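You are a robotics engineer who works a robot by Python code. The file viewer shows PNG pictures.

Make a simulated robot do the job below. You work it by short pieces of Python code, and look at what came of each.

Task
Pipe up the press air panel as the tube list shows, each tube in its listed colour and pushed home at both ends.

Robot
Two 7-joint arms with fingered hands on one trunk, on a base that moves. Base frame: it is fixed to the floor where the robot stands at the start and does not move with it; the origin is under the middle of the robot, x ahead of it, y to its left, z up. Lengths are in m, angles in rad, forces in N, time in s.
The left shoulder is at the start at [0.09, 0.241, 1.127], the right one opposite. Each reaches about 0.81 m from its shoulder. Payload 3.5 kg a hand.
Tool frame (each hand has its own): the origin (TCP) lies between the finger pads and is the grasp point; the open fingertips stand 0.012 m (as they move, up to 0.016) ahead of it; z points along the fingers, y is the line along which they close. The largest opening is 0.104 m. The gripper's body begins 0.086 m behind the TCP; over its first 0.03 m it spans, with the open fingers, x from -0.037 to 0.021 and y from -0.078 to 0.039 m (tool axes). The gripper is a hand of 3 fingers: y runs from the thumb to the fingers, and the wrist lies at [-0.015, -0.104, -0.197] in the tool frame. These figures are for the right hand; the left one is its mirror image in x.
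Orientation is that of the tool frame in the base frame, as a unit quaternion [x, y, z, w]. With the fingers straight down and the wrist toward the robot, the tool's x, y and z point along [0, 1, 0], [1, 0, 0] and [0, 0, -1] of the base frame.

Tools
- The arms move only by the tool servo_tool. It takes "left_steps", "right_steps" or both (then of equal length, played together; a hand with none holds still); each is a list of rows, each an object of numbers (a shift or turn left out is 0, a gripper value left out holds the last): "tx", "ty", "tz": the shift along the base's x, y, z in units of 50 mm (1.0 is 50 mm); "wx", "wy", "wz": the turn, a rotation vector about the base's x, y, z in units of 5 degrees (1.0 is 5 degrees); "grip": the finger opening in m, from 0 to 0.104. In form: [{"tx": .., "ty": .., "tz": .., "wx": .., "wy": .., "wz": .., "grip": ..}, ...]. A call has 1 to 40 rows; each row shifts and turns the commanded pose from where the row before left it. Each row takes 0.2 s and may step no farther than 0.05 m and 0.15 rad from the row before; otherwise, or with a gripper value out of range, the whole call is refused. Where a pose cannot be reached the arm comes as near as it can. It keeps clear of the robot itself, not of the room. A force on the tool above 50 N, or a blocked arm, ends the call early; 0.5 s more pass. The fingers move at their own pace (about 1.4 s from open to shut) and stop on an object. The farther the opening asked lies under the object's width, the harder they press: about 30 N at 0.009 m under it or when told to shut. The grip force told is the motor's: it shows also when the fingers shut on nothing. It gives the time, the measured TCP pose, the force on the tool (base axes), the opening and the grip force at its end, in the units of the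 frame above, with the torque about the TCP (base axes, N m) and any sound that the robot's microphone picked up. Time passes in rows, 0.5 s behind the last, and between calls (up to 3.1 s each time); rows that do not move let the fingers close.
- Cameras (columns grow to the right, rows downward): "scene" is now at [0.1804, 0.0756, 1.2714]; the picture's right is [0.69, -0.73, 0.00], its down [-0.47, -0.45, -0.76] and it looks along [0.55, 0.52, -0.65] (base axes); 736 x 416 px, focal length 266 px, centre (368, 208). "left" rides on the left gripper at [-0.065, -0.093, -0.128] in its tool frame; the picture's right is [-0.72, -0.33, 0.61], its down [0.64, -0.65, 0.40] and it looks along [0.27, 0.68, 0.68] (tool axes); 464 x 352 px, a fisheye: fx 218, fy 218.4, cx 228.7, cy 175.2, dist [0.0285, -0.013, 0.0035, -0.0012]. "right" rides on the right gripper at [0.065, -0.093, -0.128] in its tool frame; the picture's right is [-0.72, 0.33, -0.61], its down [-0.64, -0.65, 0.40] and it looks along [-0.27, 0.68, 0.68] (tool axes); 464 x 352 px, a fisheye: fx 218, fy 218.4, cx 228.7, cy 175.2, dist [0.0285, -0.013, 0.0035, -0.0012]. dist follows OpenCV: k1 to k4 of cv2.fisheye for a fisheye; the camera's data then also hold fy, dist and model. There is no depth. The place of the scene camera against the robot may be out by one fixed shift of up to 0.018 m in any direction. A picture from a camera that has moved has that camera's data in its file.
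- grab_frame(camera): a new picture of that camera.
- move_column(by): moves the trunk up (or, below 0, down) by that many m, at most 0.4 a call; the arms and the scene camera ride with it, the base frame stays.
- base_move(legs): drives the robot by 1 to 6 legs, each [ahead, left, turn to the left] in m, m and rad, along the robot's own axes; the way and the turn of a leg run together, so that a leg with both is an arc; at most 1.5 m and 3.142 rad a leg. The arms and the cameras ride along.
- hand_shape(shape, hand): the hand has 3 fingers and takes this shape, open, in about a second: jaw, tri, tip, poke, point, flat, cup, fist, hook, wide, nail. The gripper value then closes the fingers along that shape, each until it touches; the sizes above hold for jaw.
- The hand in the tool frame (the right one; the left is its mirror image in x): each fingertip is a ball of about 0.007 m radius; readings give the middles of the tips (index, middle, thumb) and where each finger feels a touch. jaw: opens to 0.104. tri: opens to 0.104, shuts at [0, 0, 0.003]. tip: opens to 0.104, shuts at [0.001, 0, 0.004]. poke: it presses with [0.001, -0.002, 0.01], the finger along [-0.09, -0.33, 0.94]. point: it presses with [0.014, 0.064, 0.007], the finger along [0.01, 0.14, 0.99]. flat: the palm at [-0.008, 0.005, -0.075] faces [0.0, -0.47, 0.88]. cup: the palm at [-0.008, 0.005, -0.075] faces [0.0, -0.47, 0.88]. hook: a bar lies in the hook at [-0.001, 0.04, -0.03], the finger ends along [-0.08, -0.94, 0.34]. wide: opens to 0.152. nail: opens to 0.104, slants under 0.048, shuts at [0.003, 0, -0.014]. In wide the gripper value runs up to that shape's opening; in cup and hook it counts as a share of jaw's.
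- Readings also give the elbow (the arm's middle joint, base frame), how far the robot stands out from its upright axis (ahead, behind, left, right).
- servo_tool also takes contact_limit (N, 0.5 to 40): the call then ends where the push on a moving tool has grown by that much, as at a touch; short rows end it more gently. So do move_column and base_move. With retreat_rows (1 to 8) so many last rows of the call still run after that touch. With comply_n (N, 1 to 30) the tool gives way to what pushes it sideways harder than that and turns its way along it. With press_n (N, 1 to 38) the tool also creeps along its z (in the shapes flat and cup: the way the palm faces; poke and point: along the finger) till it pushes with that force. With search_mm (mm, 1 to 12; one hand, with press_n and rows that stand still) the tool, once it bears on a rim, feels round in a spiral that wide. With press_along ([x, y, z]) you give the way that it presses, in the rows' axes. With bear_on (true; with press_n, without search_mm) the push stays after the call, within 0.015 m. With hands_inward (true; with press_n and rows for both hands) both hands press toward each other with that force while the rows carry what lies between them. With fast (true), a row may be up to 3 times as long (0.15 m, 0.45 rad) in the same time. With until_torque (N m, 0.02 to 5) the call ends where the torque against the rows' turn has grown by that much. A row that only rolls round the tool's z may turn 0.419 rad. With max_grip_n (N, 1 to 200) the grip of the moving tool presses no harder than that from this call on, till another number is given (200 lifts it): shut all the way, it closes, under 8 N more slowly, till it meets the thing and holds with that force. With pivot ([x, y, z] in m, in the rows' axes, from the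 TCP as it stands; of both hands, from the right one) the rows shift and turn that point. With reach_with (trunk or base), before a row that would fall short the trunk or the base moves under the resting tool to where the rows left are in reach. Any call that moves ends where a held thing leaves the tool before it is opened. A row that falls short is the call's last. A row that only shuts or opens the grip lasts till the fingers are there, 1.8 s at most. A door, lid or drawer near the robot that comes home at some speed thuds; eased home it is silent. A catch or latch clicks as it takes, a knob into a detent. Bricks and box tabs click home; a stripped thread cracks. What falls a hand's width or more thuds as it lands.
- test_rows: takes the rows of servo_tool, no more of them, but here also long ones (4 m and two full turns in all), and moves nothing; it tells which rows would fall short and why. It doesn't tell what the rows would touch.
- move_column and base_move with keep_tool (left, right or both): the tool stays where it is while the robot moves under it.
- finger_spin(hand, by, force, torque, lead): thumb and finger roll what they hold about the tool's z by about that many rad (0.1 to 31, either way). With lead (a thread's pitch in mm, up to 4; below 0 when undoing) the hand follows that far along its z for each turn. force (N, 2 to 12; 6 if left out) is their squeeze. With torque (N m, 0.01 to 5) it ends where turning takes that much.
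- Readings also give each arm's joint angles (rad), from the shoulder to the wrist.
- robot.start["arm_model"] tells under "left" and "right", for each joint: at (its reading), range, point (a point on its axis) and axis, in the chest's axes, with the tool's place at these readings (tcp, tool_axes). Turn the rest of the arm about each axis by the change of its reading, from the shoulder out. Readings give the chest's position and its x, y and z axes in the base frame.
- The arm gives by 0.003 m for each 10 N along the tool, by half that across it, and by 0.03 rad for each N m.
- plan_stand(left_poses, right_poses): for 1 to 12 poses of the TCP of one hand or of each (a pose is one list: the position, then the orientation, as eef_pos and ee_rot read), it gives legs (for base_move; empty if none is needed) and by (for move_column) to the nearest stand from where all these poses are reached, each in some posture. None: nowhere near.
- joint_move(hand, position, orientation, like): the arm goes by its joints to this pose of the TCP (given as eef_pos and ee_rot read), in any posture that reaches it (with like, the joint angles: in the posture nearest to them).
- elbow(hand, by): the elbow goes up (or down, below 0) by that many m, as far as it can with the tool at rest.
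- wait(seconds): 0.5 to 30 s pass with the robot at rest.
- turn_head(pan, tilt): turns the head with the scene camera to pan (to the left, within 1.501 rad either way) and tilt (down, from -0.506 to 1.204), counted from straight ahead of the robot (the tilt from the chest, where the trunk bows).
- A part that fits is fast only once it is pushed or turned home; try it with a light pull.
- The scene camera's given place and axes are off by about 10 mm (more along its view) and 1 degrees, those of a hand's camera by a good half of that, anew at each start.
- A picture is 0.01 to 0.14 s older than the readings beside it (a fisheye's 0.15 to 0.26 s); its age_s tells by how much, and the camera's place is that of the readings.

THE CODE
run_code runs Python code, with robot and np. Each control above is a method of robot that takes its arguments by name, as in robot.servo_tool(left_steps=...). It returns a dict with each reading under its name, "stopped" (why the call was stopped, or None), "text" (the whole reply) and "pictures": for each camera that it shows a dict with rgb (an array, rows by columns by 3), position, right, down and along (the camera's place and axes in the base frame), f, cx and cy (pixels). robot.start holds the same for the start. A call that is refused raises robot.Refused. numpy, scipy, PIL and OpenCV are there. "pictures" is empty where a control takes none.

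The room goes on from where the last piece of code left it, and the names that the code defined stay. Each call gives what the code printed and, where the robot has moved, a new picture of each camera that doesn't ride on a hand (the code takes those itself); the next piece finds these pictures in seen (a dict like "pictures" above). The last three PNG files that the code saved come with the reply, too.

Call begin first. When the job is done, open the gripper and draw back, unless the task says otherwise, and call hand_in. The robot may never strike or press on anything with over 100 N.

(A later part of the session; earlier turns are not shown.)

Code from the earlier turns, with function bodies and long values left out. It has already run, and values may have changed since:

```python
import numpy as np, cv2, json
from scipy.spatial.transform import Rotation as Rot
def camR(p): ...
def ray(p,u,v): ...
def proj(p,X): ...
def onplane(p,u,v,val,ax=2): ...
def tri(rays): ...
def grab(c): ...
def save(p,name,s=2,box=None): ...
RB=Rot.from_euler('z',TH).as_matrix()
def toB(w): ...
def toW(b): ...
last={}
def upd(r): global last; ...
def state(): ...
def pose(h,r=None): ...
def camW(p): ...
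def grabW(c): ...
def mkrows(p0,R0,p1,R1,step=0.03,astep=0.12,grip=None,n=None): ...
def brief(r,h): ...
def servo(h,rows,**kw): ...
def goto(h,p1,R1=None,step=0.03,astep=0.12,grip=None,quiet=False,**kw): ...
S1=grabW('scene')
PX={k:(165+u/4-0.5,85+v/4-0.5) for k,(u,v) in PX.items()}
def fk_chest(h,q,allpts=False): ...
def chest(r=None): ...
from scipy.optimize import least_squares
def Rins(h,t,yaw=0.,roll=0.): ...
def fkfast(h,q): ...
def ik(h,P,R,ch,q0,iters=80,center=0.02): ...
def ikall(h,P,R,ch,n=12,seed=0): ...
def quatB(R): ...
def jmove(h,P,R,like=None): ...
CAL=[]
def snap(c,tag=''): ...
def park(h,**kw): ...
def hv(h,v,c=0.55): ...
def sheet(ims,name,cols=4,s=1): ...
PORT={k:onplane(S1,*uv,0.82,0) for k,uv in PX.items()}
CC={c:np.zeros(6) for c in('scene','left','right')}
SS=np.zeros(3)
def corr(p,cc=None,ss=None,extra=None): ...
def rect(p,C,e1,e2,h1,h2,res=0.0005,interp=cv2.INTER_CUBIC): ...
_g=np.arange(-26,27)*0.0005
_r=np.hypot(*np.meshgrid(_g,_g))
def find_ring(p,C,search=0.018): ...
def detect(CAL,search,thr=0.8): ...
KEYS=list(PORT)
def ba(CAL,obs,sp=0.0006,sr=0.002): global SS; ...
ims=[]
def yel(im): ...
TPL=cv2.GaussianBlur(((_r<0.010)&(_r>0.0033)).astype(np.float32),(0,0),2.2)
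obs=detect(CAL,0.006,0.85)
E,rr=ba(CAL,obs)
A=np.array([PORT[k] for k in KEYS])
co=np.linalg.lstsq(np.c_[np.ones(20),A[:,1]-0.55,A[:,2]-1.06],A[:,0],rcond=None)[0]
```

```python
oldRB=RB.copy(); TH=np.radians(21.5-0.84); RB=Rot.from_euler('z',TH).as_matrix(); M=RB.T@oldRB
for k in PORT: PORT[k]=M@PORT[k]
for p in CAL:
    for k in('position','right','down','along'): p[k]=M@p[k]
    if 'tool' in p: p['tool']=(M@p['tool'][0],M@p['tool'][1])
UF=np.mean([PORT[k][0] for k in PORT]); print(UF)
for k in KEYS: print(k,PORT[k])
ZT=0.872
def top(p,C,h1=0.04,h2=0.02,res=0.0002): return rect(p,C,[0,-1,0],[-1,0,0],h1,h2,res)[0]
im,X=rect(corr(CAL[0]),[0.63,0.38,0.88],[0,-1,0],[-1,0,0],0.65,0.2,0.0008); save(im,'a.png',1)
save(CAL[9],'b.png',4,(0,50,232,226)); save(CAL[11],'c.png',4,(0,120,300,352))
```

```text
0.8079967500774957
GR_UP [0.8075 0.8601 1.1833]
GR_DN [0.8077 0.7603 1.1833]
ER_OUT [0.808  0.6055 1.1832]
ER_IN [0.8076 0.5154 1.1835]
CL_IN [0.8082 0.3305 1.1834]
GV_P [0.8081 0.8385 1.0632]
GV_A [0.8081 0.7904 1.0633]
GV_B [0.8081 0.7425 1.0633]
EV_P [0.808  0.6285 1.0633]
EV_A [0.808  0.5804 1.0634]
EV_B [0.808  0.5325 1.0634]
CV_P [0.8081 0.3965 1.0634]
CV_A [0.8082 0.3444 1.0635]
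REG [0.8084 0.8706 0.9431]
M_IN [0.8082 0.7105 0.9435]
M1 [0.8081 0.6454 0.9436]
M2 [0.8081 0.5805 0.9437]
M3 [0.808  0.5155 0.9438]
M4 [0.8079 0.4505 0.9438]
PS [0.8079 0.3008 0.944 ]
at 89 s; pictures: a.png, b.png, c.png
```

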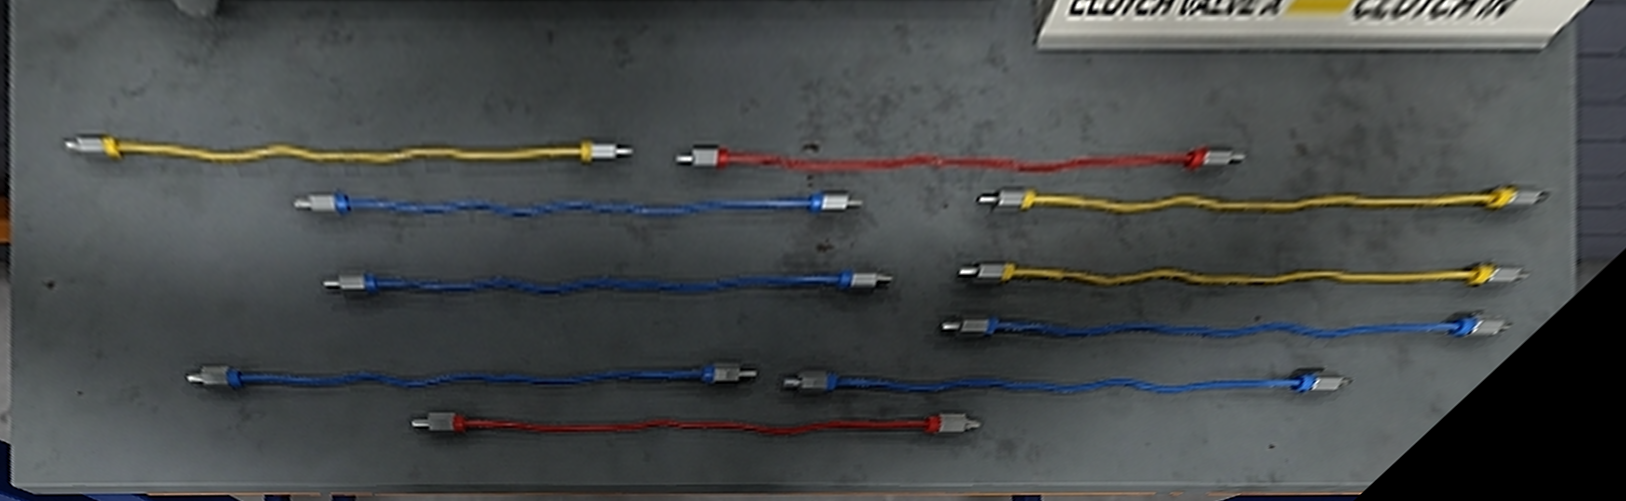

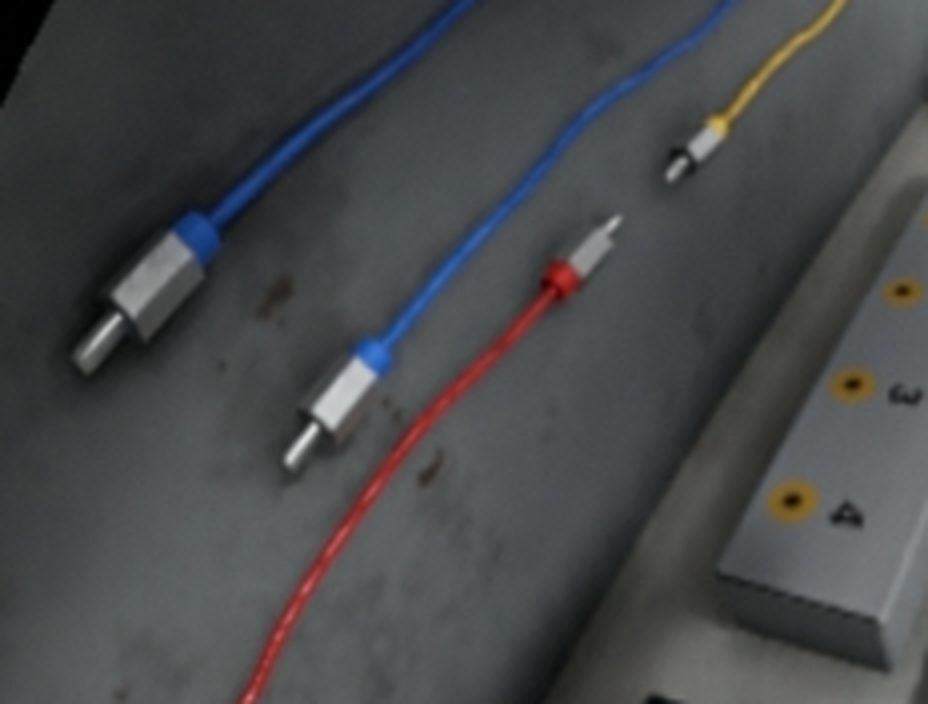

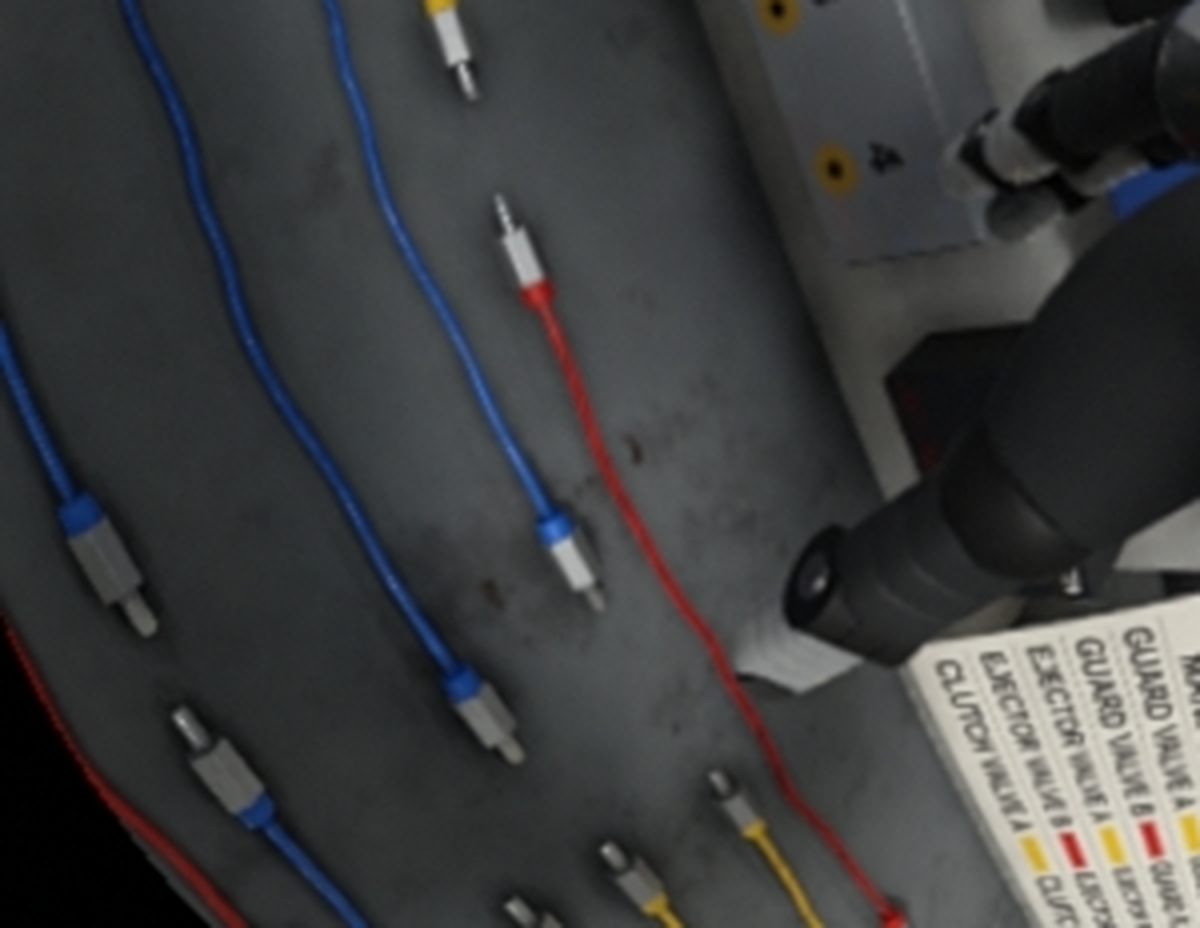

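```python
c9,c11=corr(CAL[9]),corr(CAL[11])
def px(u,v,s,box): return box[0]+(u+.5)/s-.5, box[1]+(v+.5)/s-.5
for nm,a,b in [('b2 tip',(83,365),(517,757)),('b1 tip',(291,467),(599,605)),('r2 tip',(619,218),(500,198)),('y1 tip',(671,178),(471,96)),('b2 collar',(197,238),(461,682)),('b1 collar',(374,355),(554,527)),('spot',(275,297),(492,590)),('spot2',(431,466),(634,449))]:
    print(nm,tri([ray(c9,*px(*a,4,(0,50))),ray(c11,*px(*b,4,(0,120)))]))
r=goto('right',[0.52,0.50,1.22],Rins('right',40),grip=0.014)
r=servo('right',[{'grip':0.014}]); print(r['right_fingertips'],r['right_gripper_width'])
save(snap('scene'),'a.png',4,(300,100,600,300));save(snap('right'),'b.png',3)
```

```text
b2 tip (array([0.6153, 0.3141, 0.8696]), [0.0008396274647524813, 0.0008396274647522472])
b1 tip (array([0.6771, 0.3381, 0.8699]), [0.0011601810533982534, 0.0011601810533982868])
r2 tip (array([0.7124, 0.4882, 0.8712]), [6.5991309280896275e-06, 6.599130928140826e-06])
y1 tip (array([0.7185, 0.5261, 0.8692]), [0.0009893268125010038, 0.0009893268125008095])
b2 collar (array([0.6142, 0.3518, 0.871 ]), [0.0004605001456434218, 0.0004605001456434637])
b1 collar (array([0.6749, 0.3757, 0.8718]), [4.864154924136571e-05, 4.864154924144919e-05])
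spot (array([0.6463, 0.3657, 0.8591]), [0.00032441684639709516, 0.00032441684639716596])
spot2 (array([0.7274, 0.3766, 0.8615]), [0.00022654878537711013, 0.0002265487853770352])
right t 91.8 pos [0.52   0.4993 1.2187] F [ 0.1 -0.1 -0.9] w 0.0137 gf 0.1 stop None
[[0.0055, 0.0141, 0.0041], [-0.0116, 0.0144, 0.0039], [-0.0001, -0.0152, 0.003]] 0.0138
at 92 s; pictures: scene, a.png, b.png
```

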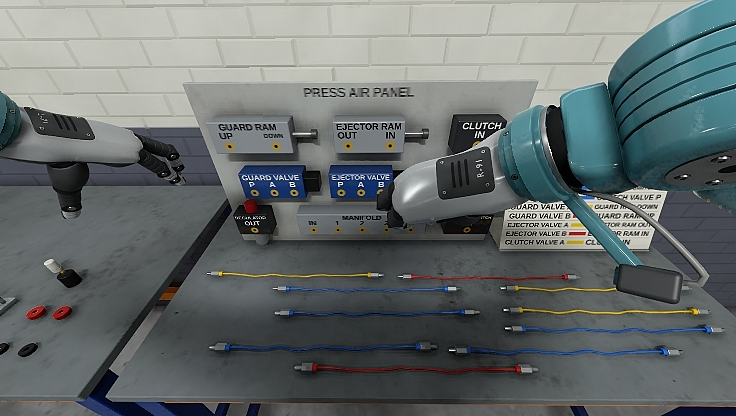

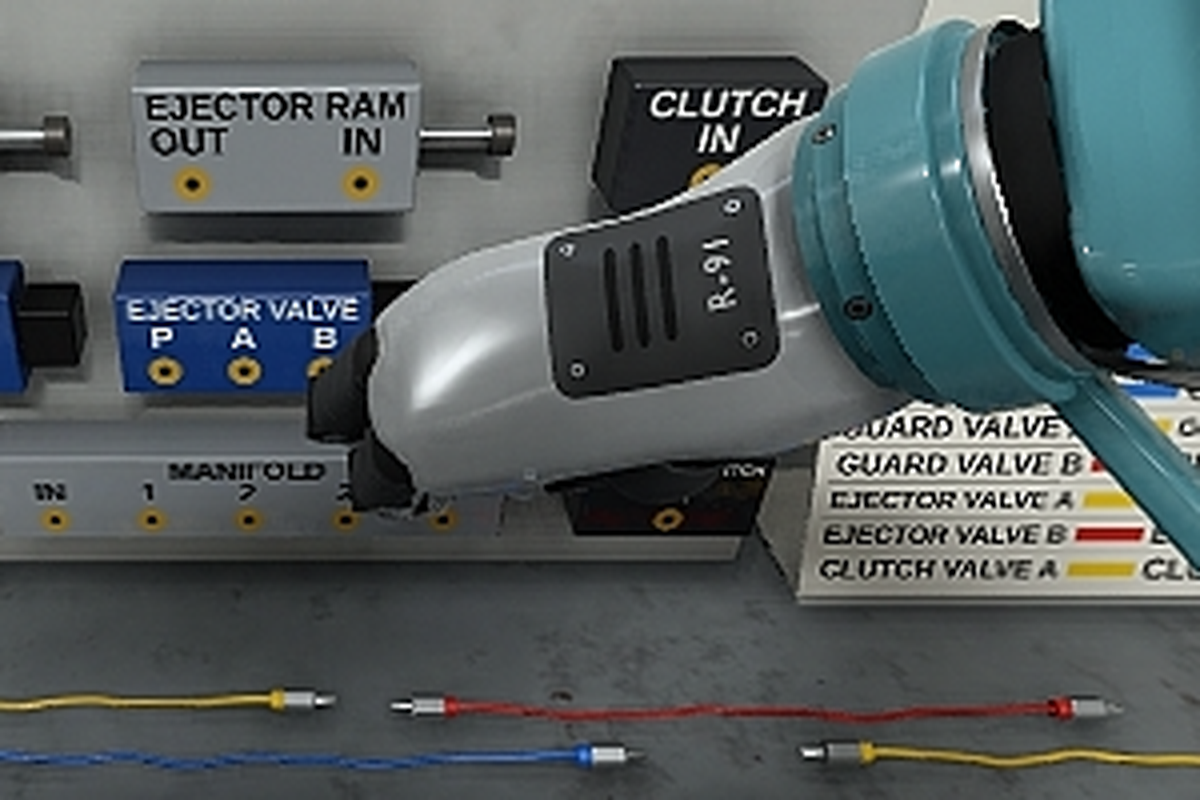

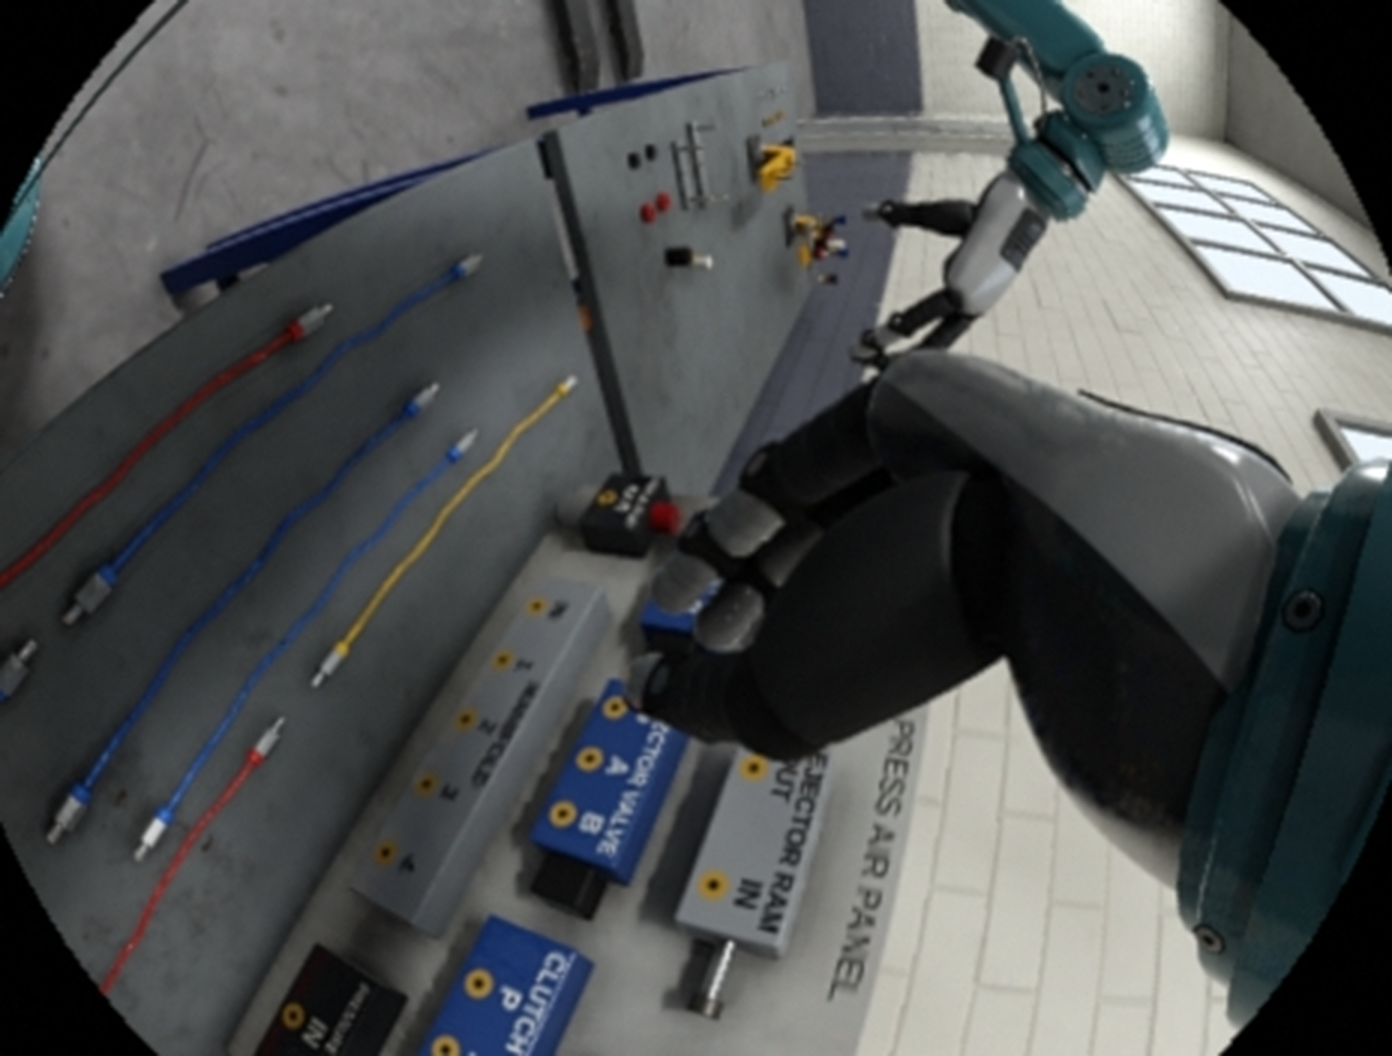

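```python
goto('right',[0.58,0.47,1.15],Rins('right',20,0))
ims=[]
for sh in('tri','nail','tip','jaw'):
    r=upd(robot.hand_shape(shape=sh,hand='right'))
    for g in(0.035,0.014):
        r=servo('right',[{'grip':g}]); print(sh,g,r['right_fingertips'],r['right_gripper_width'])
    ims.append(snap('right')['rgb'][100:300,150:400]); ims.append(snap('left')['rgb'][0:200,150:400])
sheet(ims,'a.png',cols=4,s=2)
```

```text
right t 93.3 pos [0.5808 0.4707 1.1502] F [-0.6 -0.1 -0.6] w 0.0138 gf 0.1 stop None
tri 0.035 [[0.0096, 0.024, 0.0041], [-0.0094, 0.0241, 0.0034], [-0.0005, -0.0238, 0.0019]] 0.0356
tri 0.014 [[0.0076, 0.0111, 0.0027], [-0.0093, 0.0108, 0.0026], [0.0013, -0.0092, 0.0011]] 0.0137
nail 0.035 [[0.0023, 0.0232, -0.014], [-0.0086, -0.0033, -0.0476], [0.0016, -0.0252, -0.0153]] 0.0341
nail 0.014 [[0.0031, 0.0153, -0.0128], [-0.0083, -0.0033, -0.0463], [0.0032, -0.0155, -0.0146]] 0.0143
tip 0.035 [[-0.0005, 0.0221, 0.0029], [-0.0088, -0.0044, -0.048], [0.0002, -0.025, 0.003]] 0.0354
tip 0.014 [[0.0019, 0.0061, 0.0011], [-0.0096, -0.0031, -0.0506], [0.0007, -0.0062, 0.0007]] 0.0137
jaw 0.035 [[0.0058, 0.0246, 0.0035], [-0.0102, 0.0237, 0.0036], [0.0003, -0.0249, 0.0017]] 0.0362
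jaw 0.014 [[0.0067, 0.0127, 0.0045], [-0.0109, 0.0147, 0.0043], [0.0004, -0.0155, 0.003]] 0.0134
at 111 s; pictures: scene, a.png
```

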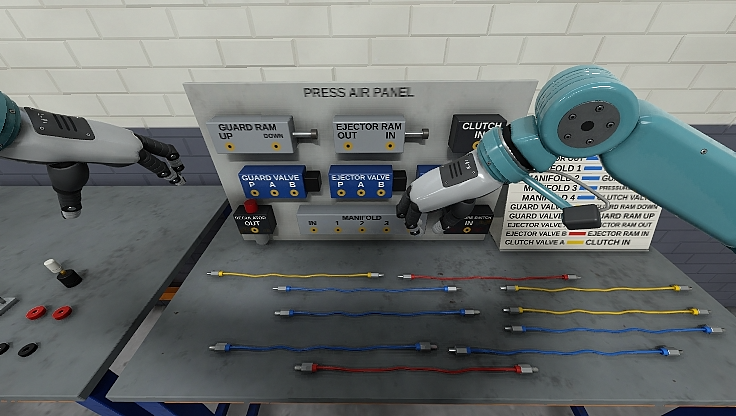

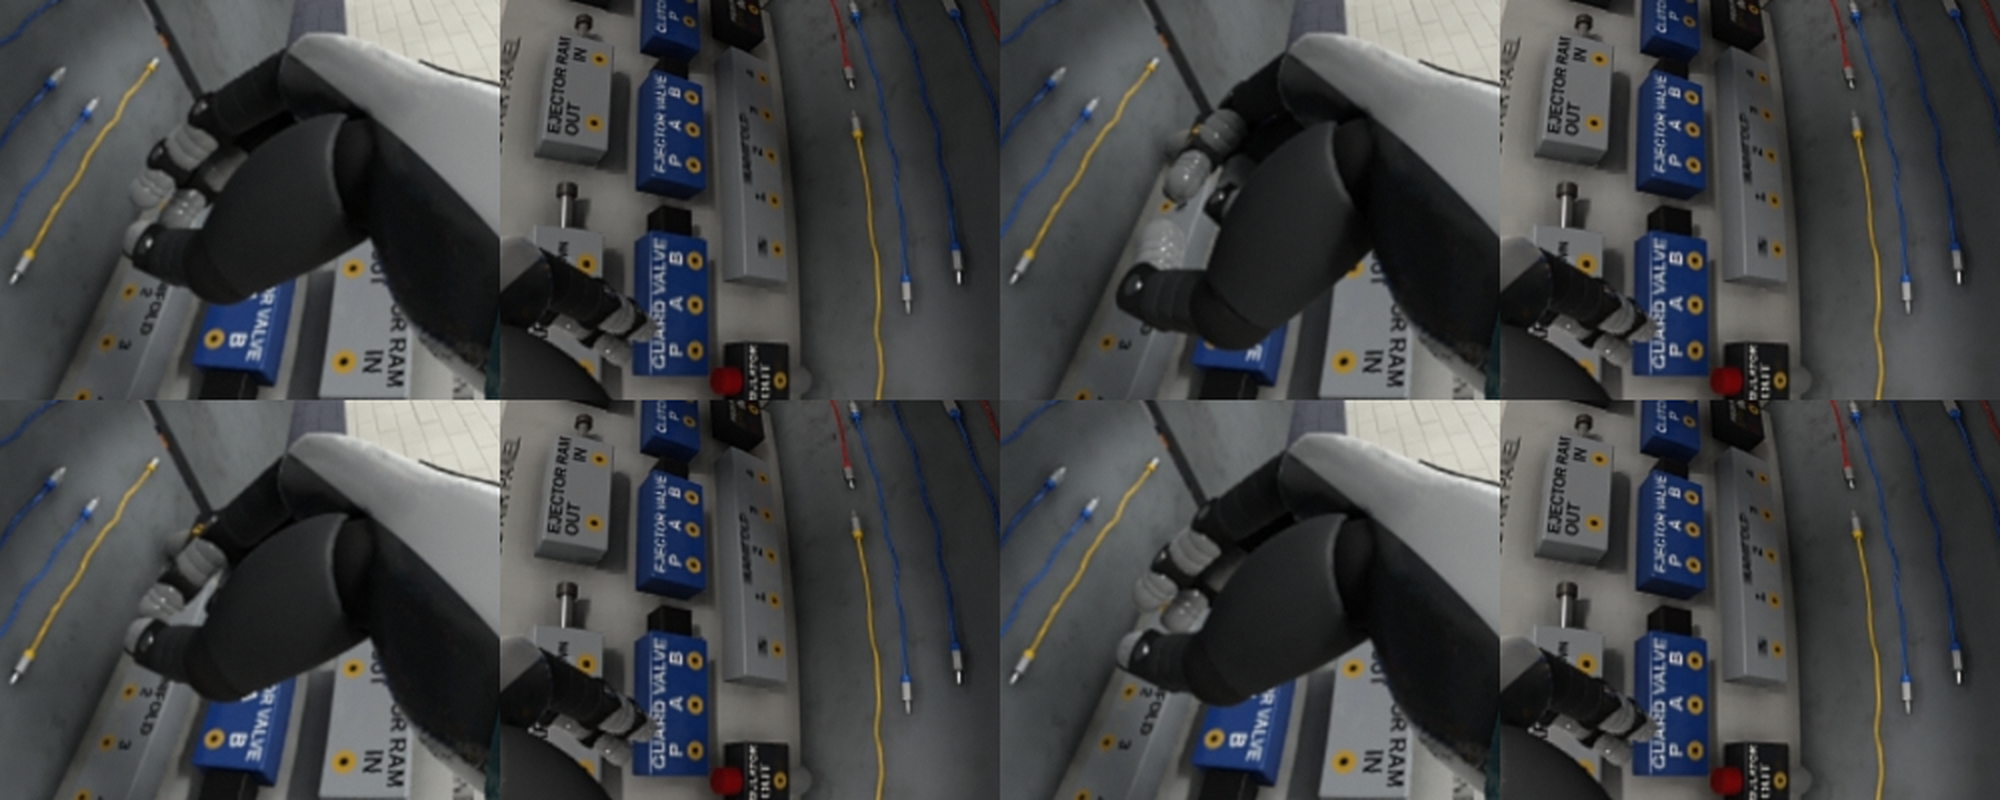

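```python
ZP=0.8705
def colmask(im,col):
    f=im.astype(np.float32); R,G,B=f[...,0],f[...,1],f[...,2]
    s={'b':B-R,'r':R-np.maximum(G,B)-0.8*np.clip(G-B-10,0,None)*2,'y':np.minimum(R,G*1.15)-B}[col]
    return s
def find_collar(p,C,col,search=0.015,dirv=None):
    # plug lying flat, axis along +-v ; dirv=+1 tip points to +v
    res=0.0004
    im,X=rect(p,[C[0],C[1],ZP],[0,-1,0],[-1,0,0],search+0.02,search+0.012,res)
    s=colmask(im,col); s=np.clip(s/np.percentile(s,98.5),0,0.8)
    a=np.arange(-50,51)*res; b=np.arange(-30,31)*res; A,B=np.meshgrid(a,b)
    T=((np.abs(A)<0.004)&(np.abs(B)<0.007))|((A*dirv>0)&(np.abs(B)<0.003))
    T=cv2.GaussianBlur(T.astype(np.float32),(0,0),2.5)
    m=cv2.matchTemplate(s.astype(np.float32),T,cv2.TM_CCOEFF_NORMED)
    i,j=np.unravel_index(np.argmax(m),m.shape)
    return X[i+30,j+50],float(m[i,j]),im
def a2w(x,y): 
    P=np.array([0.63+0.2-y*0.0008,0.38+0.65-x*0.0008,0.88]); c=corr(CAL[0])['position']; return c+(P-c)*(ZP-c[2])/(0.88-c[2])
TUB={'y1':[(112,147),(586,151)],'r2':[(723,158),(1197,158)],'b1':[(342,203),(816,202)],'y2':[(1028,199),(1502,197)],'b2':[(371,283),(846,280)],'y3':[(1009,271),(1483,274)],'b4':[(991,326),(1466,326)],'b3':[(235,378),(709,374)],'b5':[(833,382),(1307,383)],'r1':[(459,423),(934,424)]}
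COL={}
for k,(a,b) in TUB.items():
    COL[k]={}
    for h,xy,d in(('left',a,1),('right',b,-1)):
        C=a2w(*xy); est=[]
        for n in range(6):
            q=corr(CAL[n]); uv=proj(q,C)
            if 15<uv[0]<720 and 10<uv[1]<405:
                P,sc,_=find_collar(q,C,k[0],0.008,d)
                if sc>0.75: est.append(P)
        COL[k][h]=np.median(est,0); print(k,h,C,COL[k][h],len(est),np.std(est,0))
```

```text
y1 left [0.7201 0.9472 0.8705] [0.7205 0.9492 0.8705] 6 [0.0007 0.0002 0.    ]
y1 right [0.7169 0.5613 0.8705] [0.7173 0.5613 0.8705] 5 [0.0005 0.0003 0.    ]
r2 left [0.7112 0.4498 0.8705] [0.7116 0.451  0.8705] 5 [0.0005 0.0004 0.    ]
r2 right [0.7112 0.0639 0.8705] [0.7112 0.0629 0.8705] 4 [0.0004 0.0004 0.    ]
b1 left [0.6745 0.7599 0.8705] [0.6749 0.7615 0.8705] 5 [0.0005 0.     0.    ]
b1 right [0.6753 0.3741 0.8705] [0.6753 0.3733 0.8705] 5 [0.0006 0.0003 0.    ]
y2 left [0.6778 0.2015 0.8705] [0.6778 0.2017 0.8705] 4 [0.0004 0.0004 0.    ]
y2 right [ 0.6794 -0.1844  0.8705] [ 0.679  -0.186   0.8705] 3 [0.0002 0.0005 0.    ]
b2 left [0.6094 0.7363 0.8705] [0.61   0.7377 0.8705] 4 [0.0003 0.0002 0.    ]
b2 right [0.6119 0.3497 0.8705] [0.6131 0.3499 0.8705] 4 [0.0006 0.0003 0.    ]
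y3 left [0.6192 0.217  0.8705] [0.6188 0.2184 0.8705] 4 [0.0006 0.0006 0.    ]
y3 right [ 0.6167 -0.1689  0.8705] [ 0.6163 -0.1697  0.8705] 3 [0.0002 0.0002 0.    ]
b4 left [0.5744 0.2316 0.8705] [0.575  0.2318 0.8705] 4 [0.0004 0.0004 0.    ]
b4 right [ 0.5744 -0.1551  0.8705] [ 0.5744 -0.1559  0.8705] 3 [0.0002 0.0003 0.    ]
b3 left [0.5321 0.847  0.8705] [0.5329 0.8492 0.8705] 4 [0.0005 0.0002 0.    ]
b3 right [0.5353 0.4612 0.8705] [0.5357 0.4612 0.8705] 3 [0.0006 0.     0.    ]
b5 left [0.5288 0.3602 0.8705] [0.5292 0.3624 0.8705] 4 [0.0004 0.0004 0.    ]
b5 right [ 0.528  -0.0256  0.8705] [ 0.5284 -0.026   0.8705] 3 [0.0002 0.0004 0.    ]
r1 left [0.4954 0.6647 0.8705] [0.4954 0.6659 0.8705] 3 [0.0003 0.0003 0.    ]
r1 right [0.4946 0.278  0.8705] [0.4944 0.2778 0.8705] 4 [0.0005 0.0002 0.    ]
at 111 s; pictures: none, as the robot has not moved
```

```python
def Rpick(h,t,yaw=0): return Rins(h,t,(-90 if h=='right' else 90)+yaw)
SG={'left':1,'right':-1}
h='right'
upd(robot.hand_shape(shape='tip',hand=h))
B=COL['b2'][h]+[0,SG[h]*0.0135,0]
R=Rpick(h,40); G=np.array([0.001,0,0.003])
goto(h,B-R@G+[0,0,0.12],R,grip=0.036)
r=goto(h,B-R@G+[0,0,0.035],R); print(r[h+'_joint angles'],r[h+'_elbow'],r[h+'_fingertips'])
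state();p=snap(h);q=corr(p)
P,sc,im=find_collar(q,COL['b2'][h],'b',0.008,SG[h]); print(P,sc,COL['b2'][h])
save(p,'a.png',3); save(top(q,B),'b.png',2)
```

```text
right t 114.8 pos [0.6113 0.3379 0.994 ] F [-0.  -1.2  0.5] w 0.0371 gf 0.1 stop None
right t 115.9 pos [0.6139 0.3362 0.9081] F [-1.   0.5  0.7] w 0.0371 gf 0.0 stop None
[0.995, 0.492, -1.452, 1.738, 0.124, -1.808, 0.949] [0.3071, 0.3266, 1.1169] [[-0.0003, 0.0257, 0.0038], [-0.0087, -0.0038, -0.0469], [0.0, -0.0259, 0.0026]]
[0.6139 0.3483 0.8705] 0.8162274956703186 [0.6131 0.3499 0.8705]
at 116 s; pictures: scene, a.png, b.png
```

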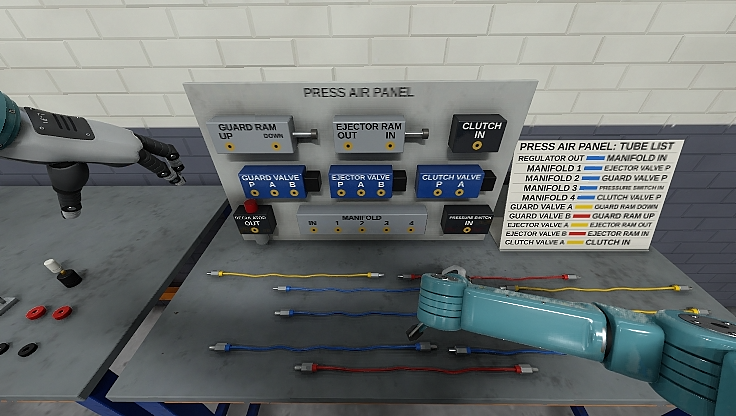

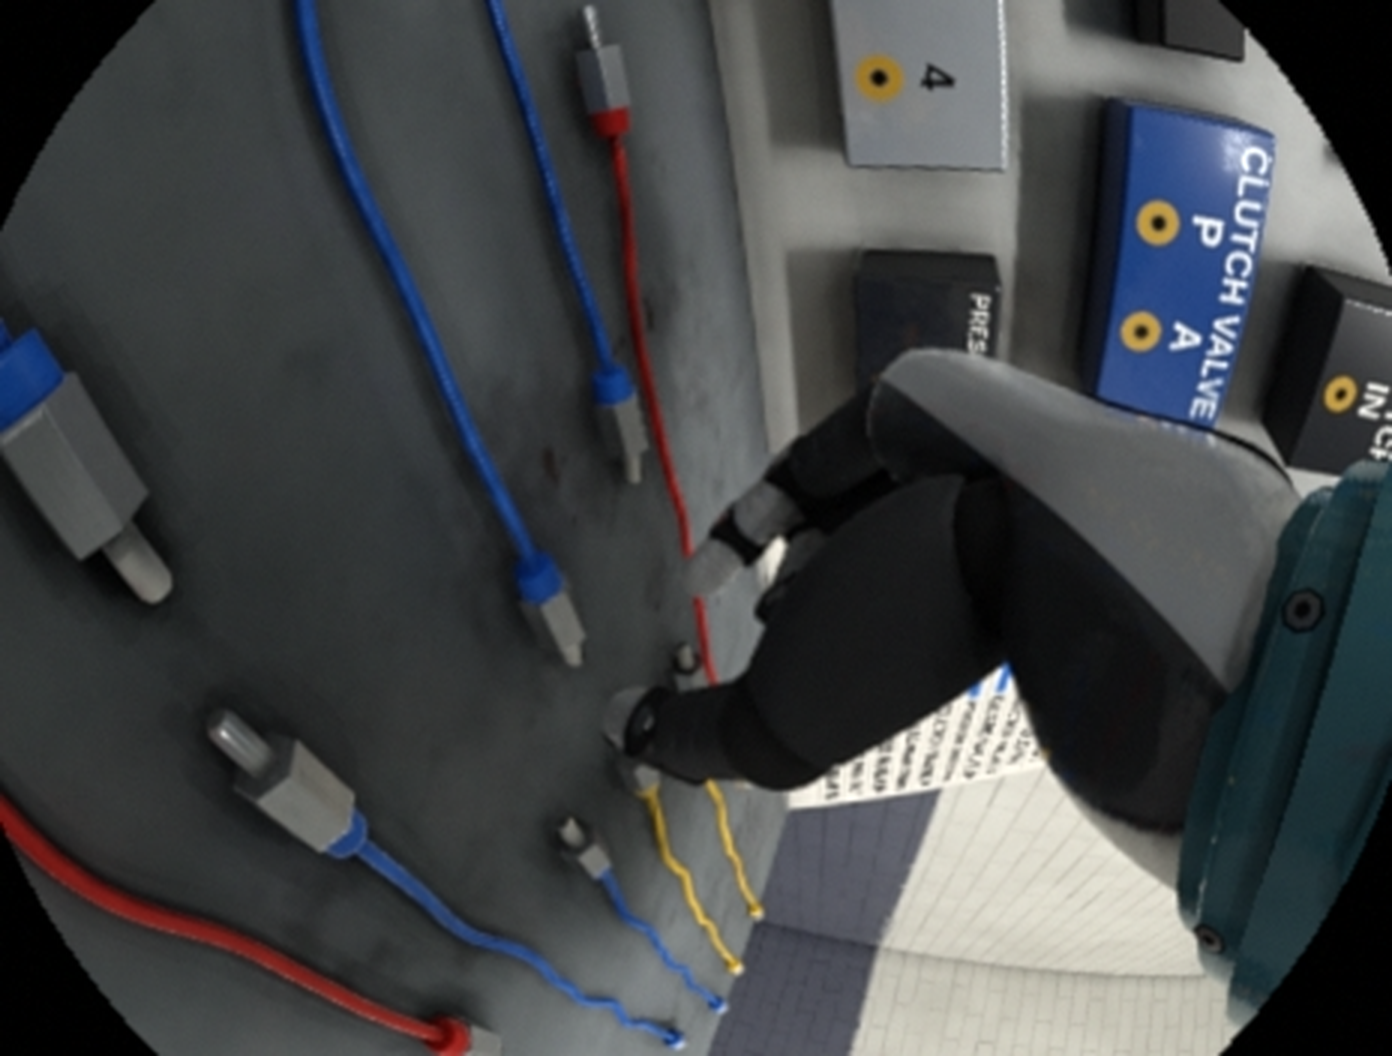

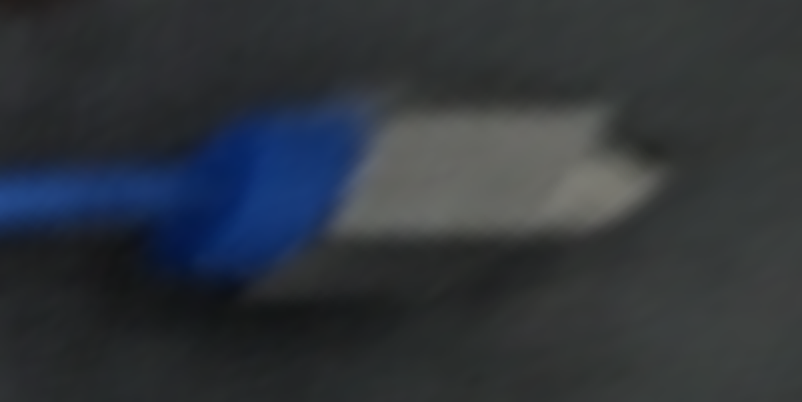

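```python
def grid(im,res,step=0.005):
    im=im.copy(); H,W=im.shape[:2]; cx,cy=W//2,H//2; s=step/res
    for k in range(-40,41):
        x=int(round(cx+k*s));y=int(round(cy+k*s))
        if 0<=x<W: im[:6 if k%2 else 12,x]=255; im[-6 if k%2 else -12:,x]=255
        if 0<=y<H: im[y,:6 if k%2 else 12]=255; im[y,-6 if k%2 else -12:]=255
    im[cy,cx-3:cx+4]=(0,255,0);im[cy-3:cy+4,cx]=(0,255,0)
    return im
print(q['position'])
save(grid(top(q,COL['b3']['right']+[0,-0.015,0],0.035,0.02,0.0001),0.0001),'a.png',2)
B=np.array([0.6135,0.349-0.0135,ZP])
r=goto(h,B-R@G+[0,0,0.008],R,step=0.01)
r=goto(h,B-R@G+[0,0,-0.006],R,step=0.002,contact_limit=3); print(r['text'])
save(snap(h),'b.png',5,(120,130,320,290))
```

```text
[0.518  0.4677 0.9678]
right t 117.3 pos [0.6146 0.3372 0.883 ] F [ 0.  -0.5  0.3] w 0.0371 gf 0.1 stop None
right t 119.5 pos [0.6128 0.337  0.8717] F [ 0.3 -0.3  0.4] w 0.0379 gf 0.0 stop stopped in row 8 (right hand): the force on the tool changed by as much as was asked; the commanded pose now lies on the row's line, as far along as the tool got
  !! err 0.0043 0.2
time: 119.5
left_eef_pos: [0.2228, 1.0292, 1.221]
left_ee_rot: [0.809, 0.528, 0.217, -0.141]
left_ft_force: [-0.2, -0.3, 0.4]
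left_moment: [0.01, -0.02, 0.0]
left_gripper_width: 0.1036
left_grip_force: 0.1
left_shape: jaw
left_fingertips: [[-0.0062, 0.0581, 0.0033], [0.0108, 0.059, 0.0043], [0.0003, -0.0594, 0.0023]]
left_joint angles: [1.321, 1.278, -0.735, 2.208, 1.302, -1.414, -0.105]
left_elbow: [-0.1271, 1.1041, 1.2685]
right_eef_pos: [0.4545, 0.5315, 0.8717]
right_ee_rot: [0.533, 0.774, -0.194, 0.281]
right_ft_force: [0.4, -0.2, 0.4]
right_moment: [-0.03, 0.02, 0.0]
right_gripper_width: 0.0379
right_grip_force: 0.0
right_shape: tip
right_fingertips: [[-0.0003, 0.0257, 0.0038], [-0.0087, -0.0038, -0.0469], [0.0, -0.0259, 0.0026]]
right_touch: [-, -, [0.003, -0.0292, 0.0125]]
right_joint angles: [0.955, 0.468, -1.497, 1.646, 0.091, -1.731, 0.998]
right_elbow: [0.2965, 0.3288, 1.1031]
right joints allow a turn about the tool's z of: [1.571, -2.443]
trunk travel left (down, up): [-0.375, 0.379]
robot x, y, heading: [-0.0756, 0.5565, 0.377]
stands out: [0.535, 0.24, 0.596, 0.414]
chest position: [-0.0519, 0.5695, 1.2802]
chest axes: [[0.9275, 0.3662, -0.0752], [-0.3673, 0.9301, 0.0], [0.0699, 0.0276, 0.9972]]
head pan, tilt: [0.0, 0.649]
stopped in row 8 (right hand): the force on the tool changed by as much as was asked; the commanded pose now lies on the row's line, as far along as the tool got
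at 120 s; pictures: scene, a.png, b.png
```

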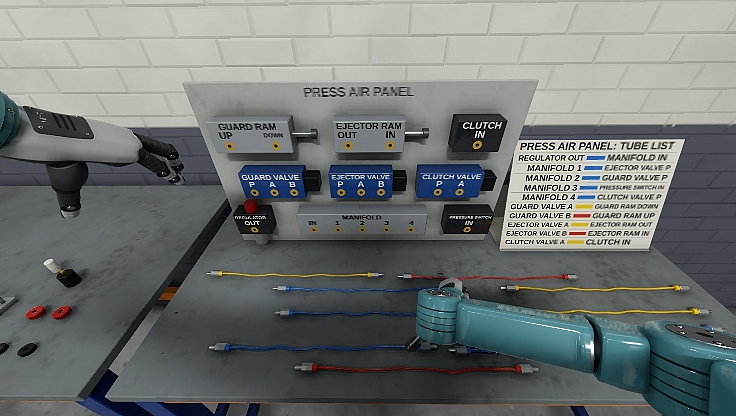

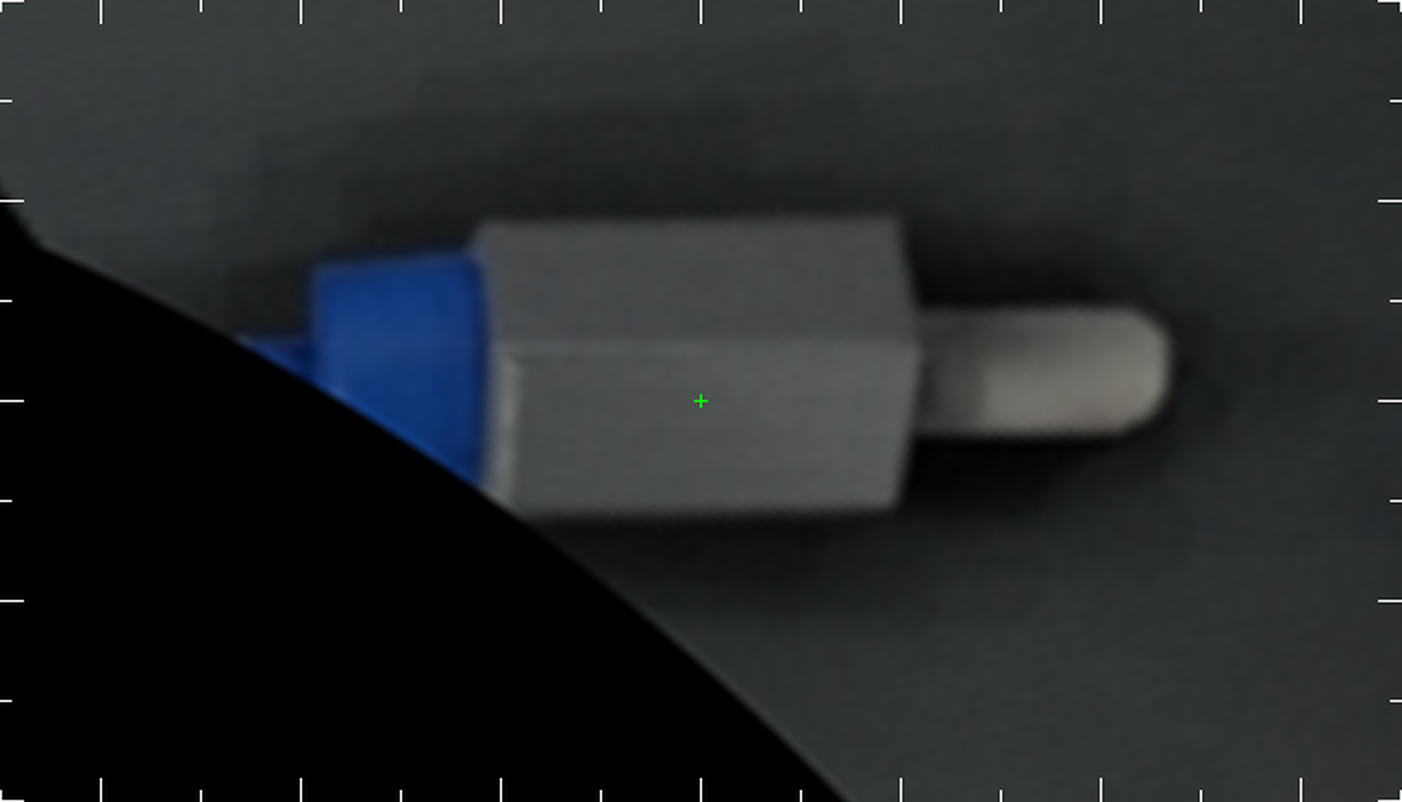

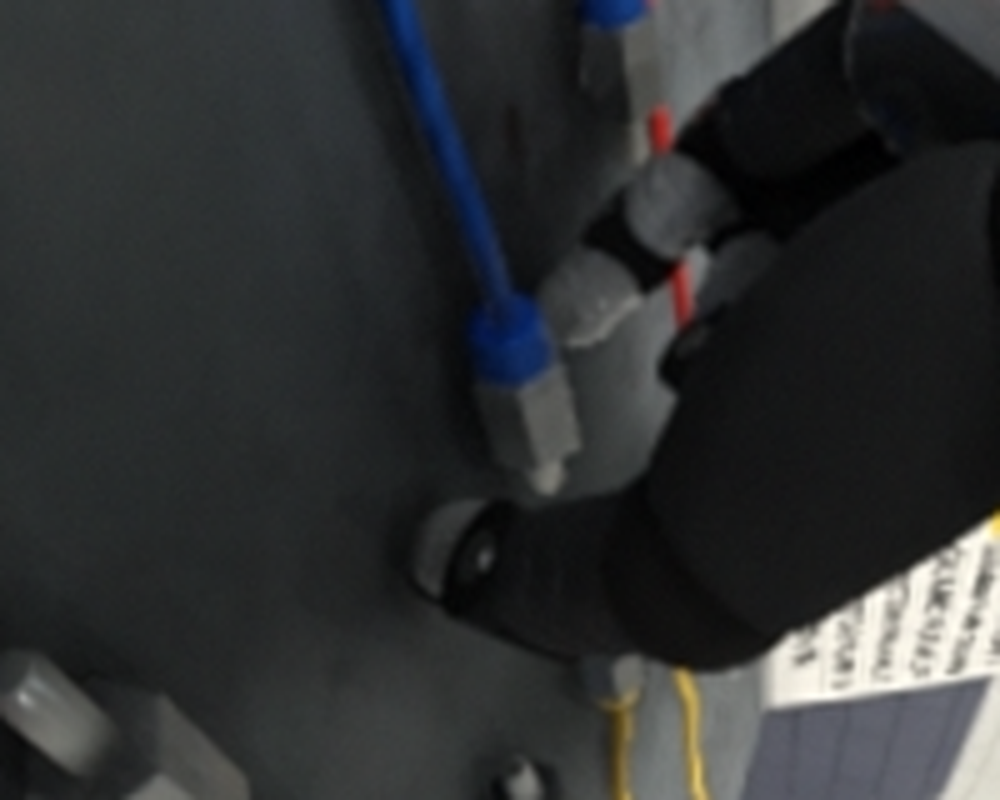

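```python
def fing(h,r=None):
    r=r or last; print('  tips',r[h+'_fingertips'],'touch',r.get(h+'_touch'),'w',r[h+'_gripper_width'],'gf',r[h+'_grip_force'])
def rel(h,d,n=1,**kw):
    dp=toB(d)/n/0.05; row={'tx':float(dp[0]),'ty':float(dp[1]),'tz':float(dp[2])}
    if 'grip' in kw: row['grip']=kw.pop('grip')
    r=servo(h,[dict(row) for _ in range(n)],**kw); brief(r,h); return r
rel(h,[0.0005,0,0.0007])
r=servo(h,[{'grip':0.0}]); brief(r,h); fing(h)
ims=[snap(h)['rgb'][130:290,120:320]]
rel(h,[0,0.003,0.04],5); fing(h)
ims.append(snap(h)['rgb'][130:290,120:320]); sheet(ims,'a.png',2,4)
```

```text
right t 120.2 pos [0.6127 0.3369 0.8718] F [-0.6  0.4  0.6] w 0.0351 gf 0.1 stop None
right t 120.9 pos [0.6111 0.3365 0.8723] F [ 0.9 -0.7 -0.2] w 0.0179 gf 0.1 stop None
  tips [[0.0003, 0.0167, 0.0037], [-0.009, -0.0044, -0.0477], [-0.0002, -0.0168, 0.0025]] touch [[0.003, 0.0172, 0.0123], None, None] w 0.0179 gf 0.1
right t 122.5 pos [0.612  0.3403 0.912 ] F [-0.   0.4 -0.4] w 0.012 gf 13.9 stop None
  tips [[0.0009, 0.0106, 0.0041], [-0.0081, -0.0024, -0.0587], [0.0005, -0.0142, 0.0022]] touch [[0.0009, 0.0073, 0.0037], None, [-0.0004, -0.0092, 0.0034]] w 0.012 gf 13.9
at 123 s; pictures: scene, a.png
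```

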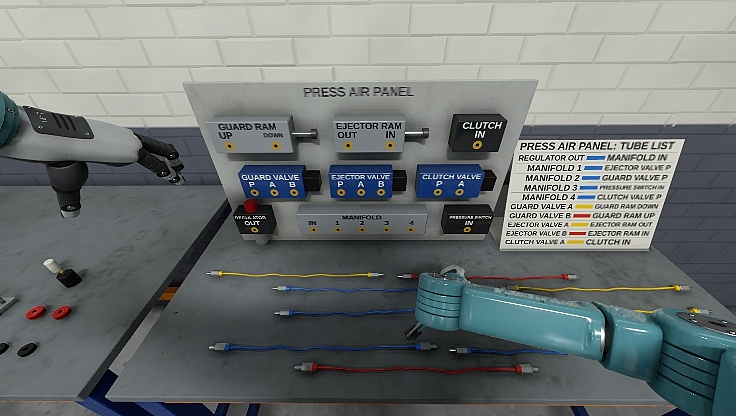

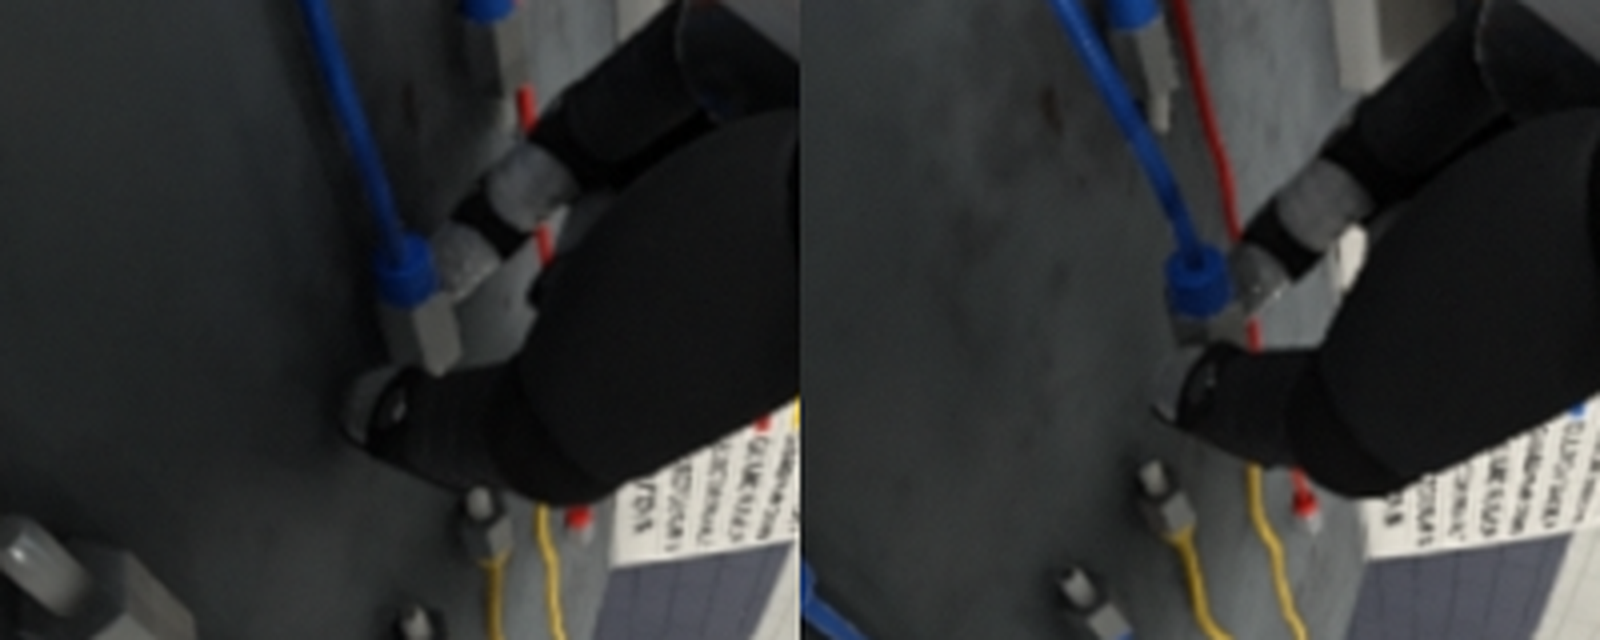

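```python
r=goto('right',[0.62,0.46,0.99],Rins('right',40),step=0.02,astep=0.1); fing('right')
r=goto('left',[0.66,0.66,1.02],Rins('left',40,0)); state()
pL=snap('left');pR=snap('right');pS=snap('scene')
def zoom(p,C,half=50,s=6):
    uv=proj(corr(p),C); x,y=int(round(uv[0])),int(round(uv[1])); im=np.pad(p['rgb'],((200,200),(200,200),(0,0)))
    return cv2.resize(im[200+y-half:200+y+half,200+x-half:200+x+half],None,fx=s,fy=s,interpolation=cv2.INTER_CUBIC),(x-half,y-half)
P,Rr_=pose('right')
sheet([zoom(p,P)[0] for p in(pL,pR,pS)],'a.png',3); save(pL,'b.png',2)
```

```text
right t 126.6 pos [0.6225 0.4597 0.9897] F [ 0.1  0.7 -0.4] w 0.012 gf 13.6 stop None
  tips [[0.0009, 0.0106, 0.0041], [-0.0077, -0.0018, -0.0592], [0.001, -0.0143, 0.0026]] touch [[0.0004, 0.007, 0.0042], None, [0.0007, -0.0087, 0.0027]] w 0.012 gf 13.6
left t 129.4 pos [0.6594 0.6588 1.0198] F [-0.8  0.2  0.5] w 0.1036 gf 0.1 stop None
at 130 s; pictures: scene, a.png, b.png
```

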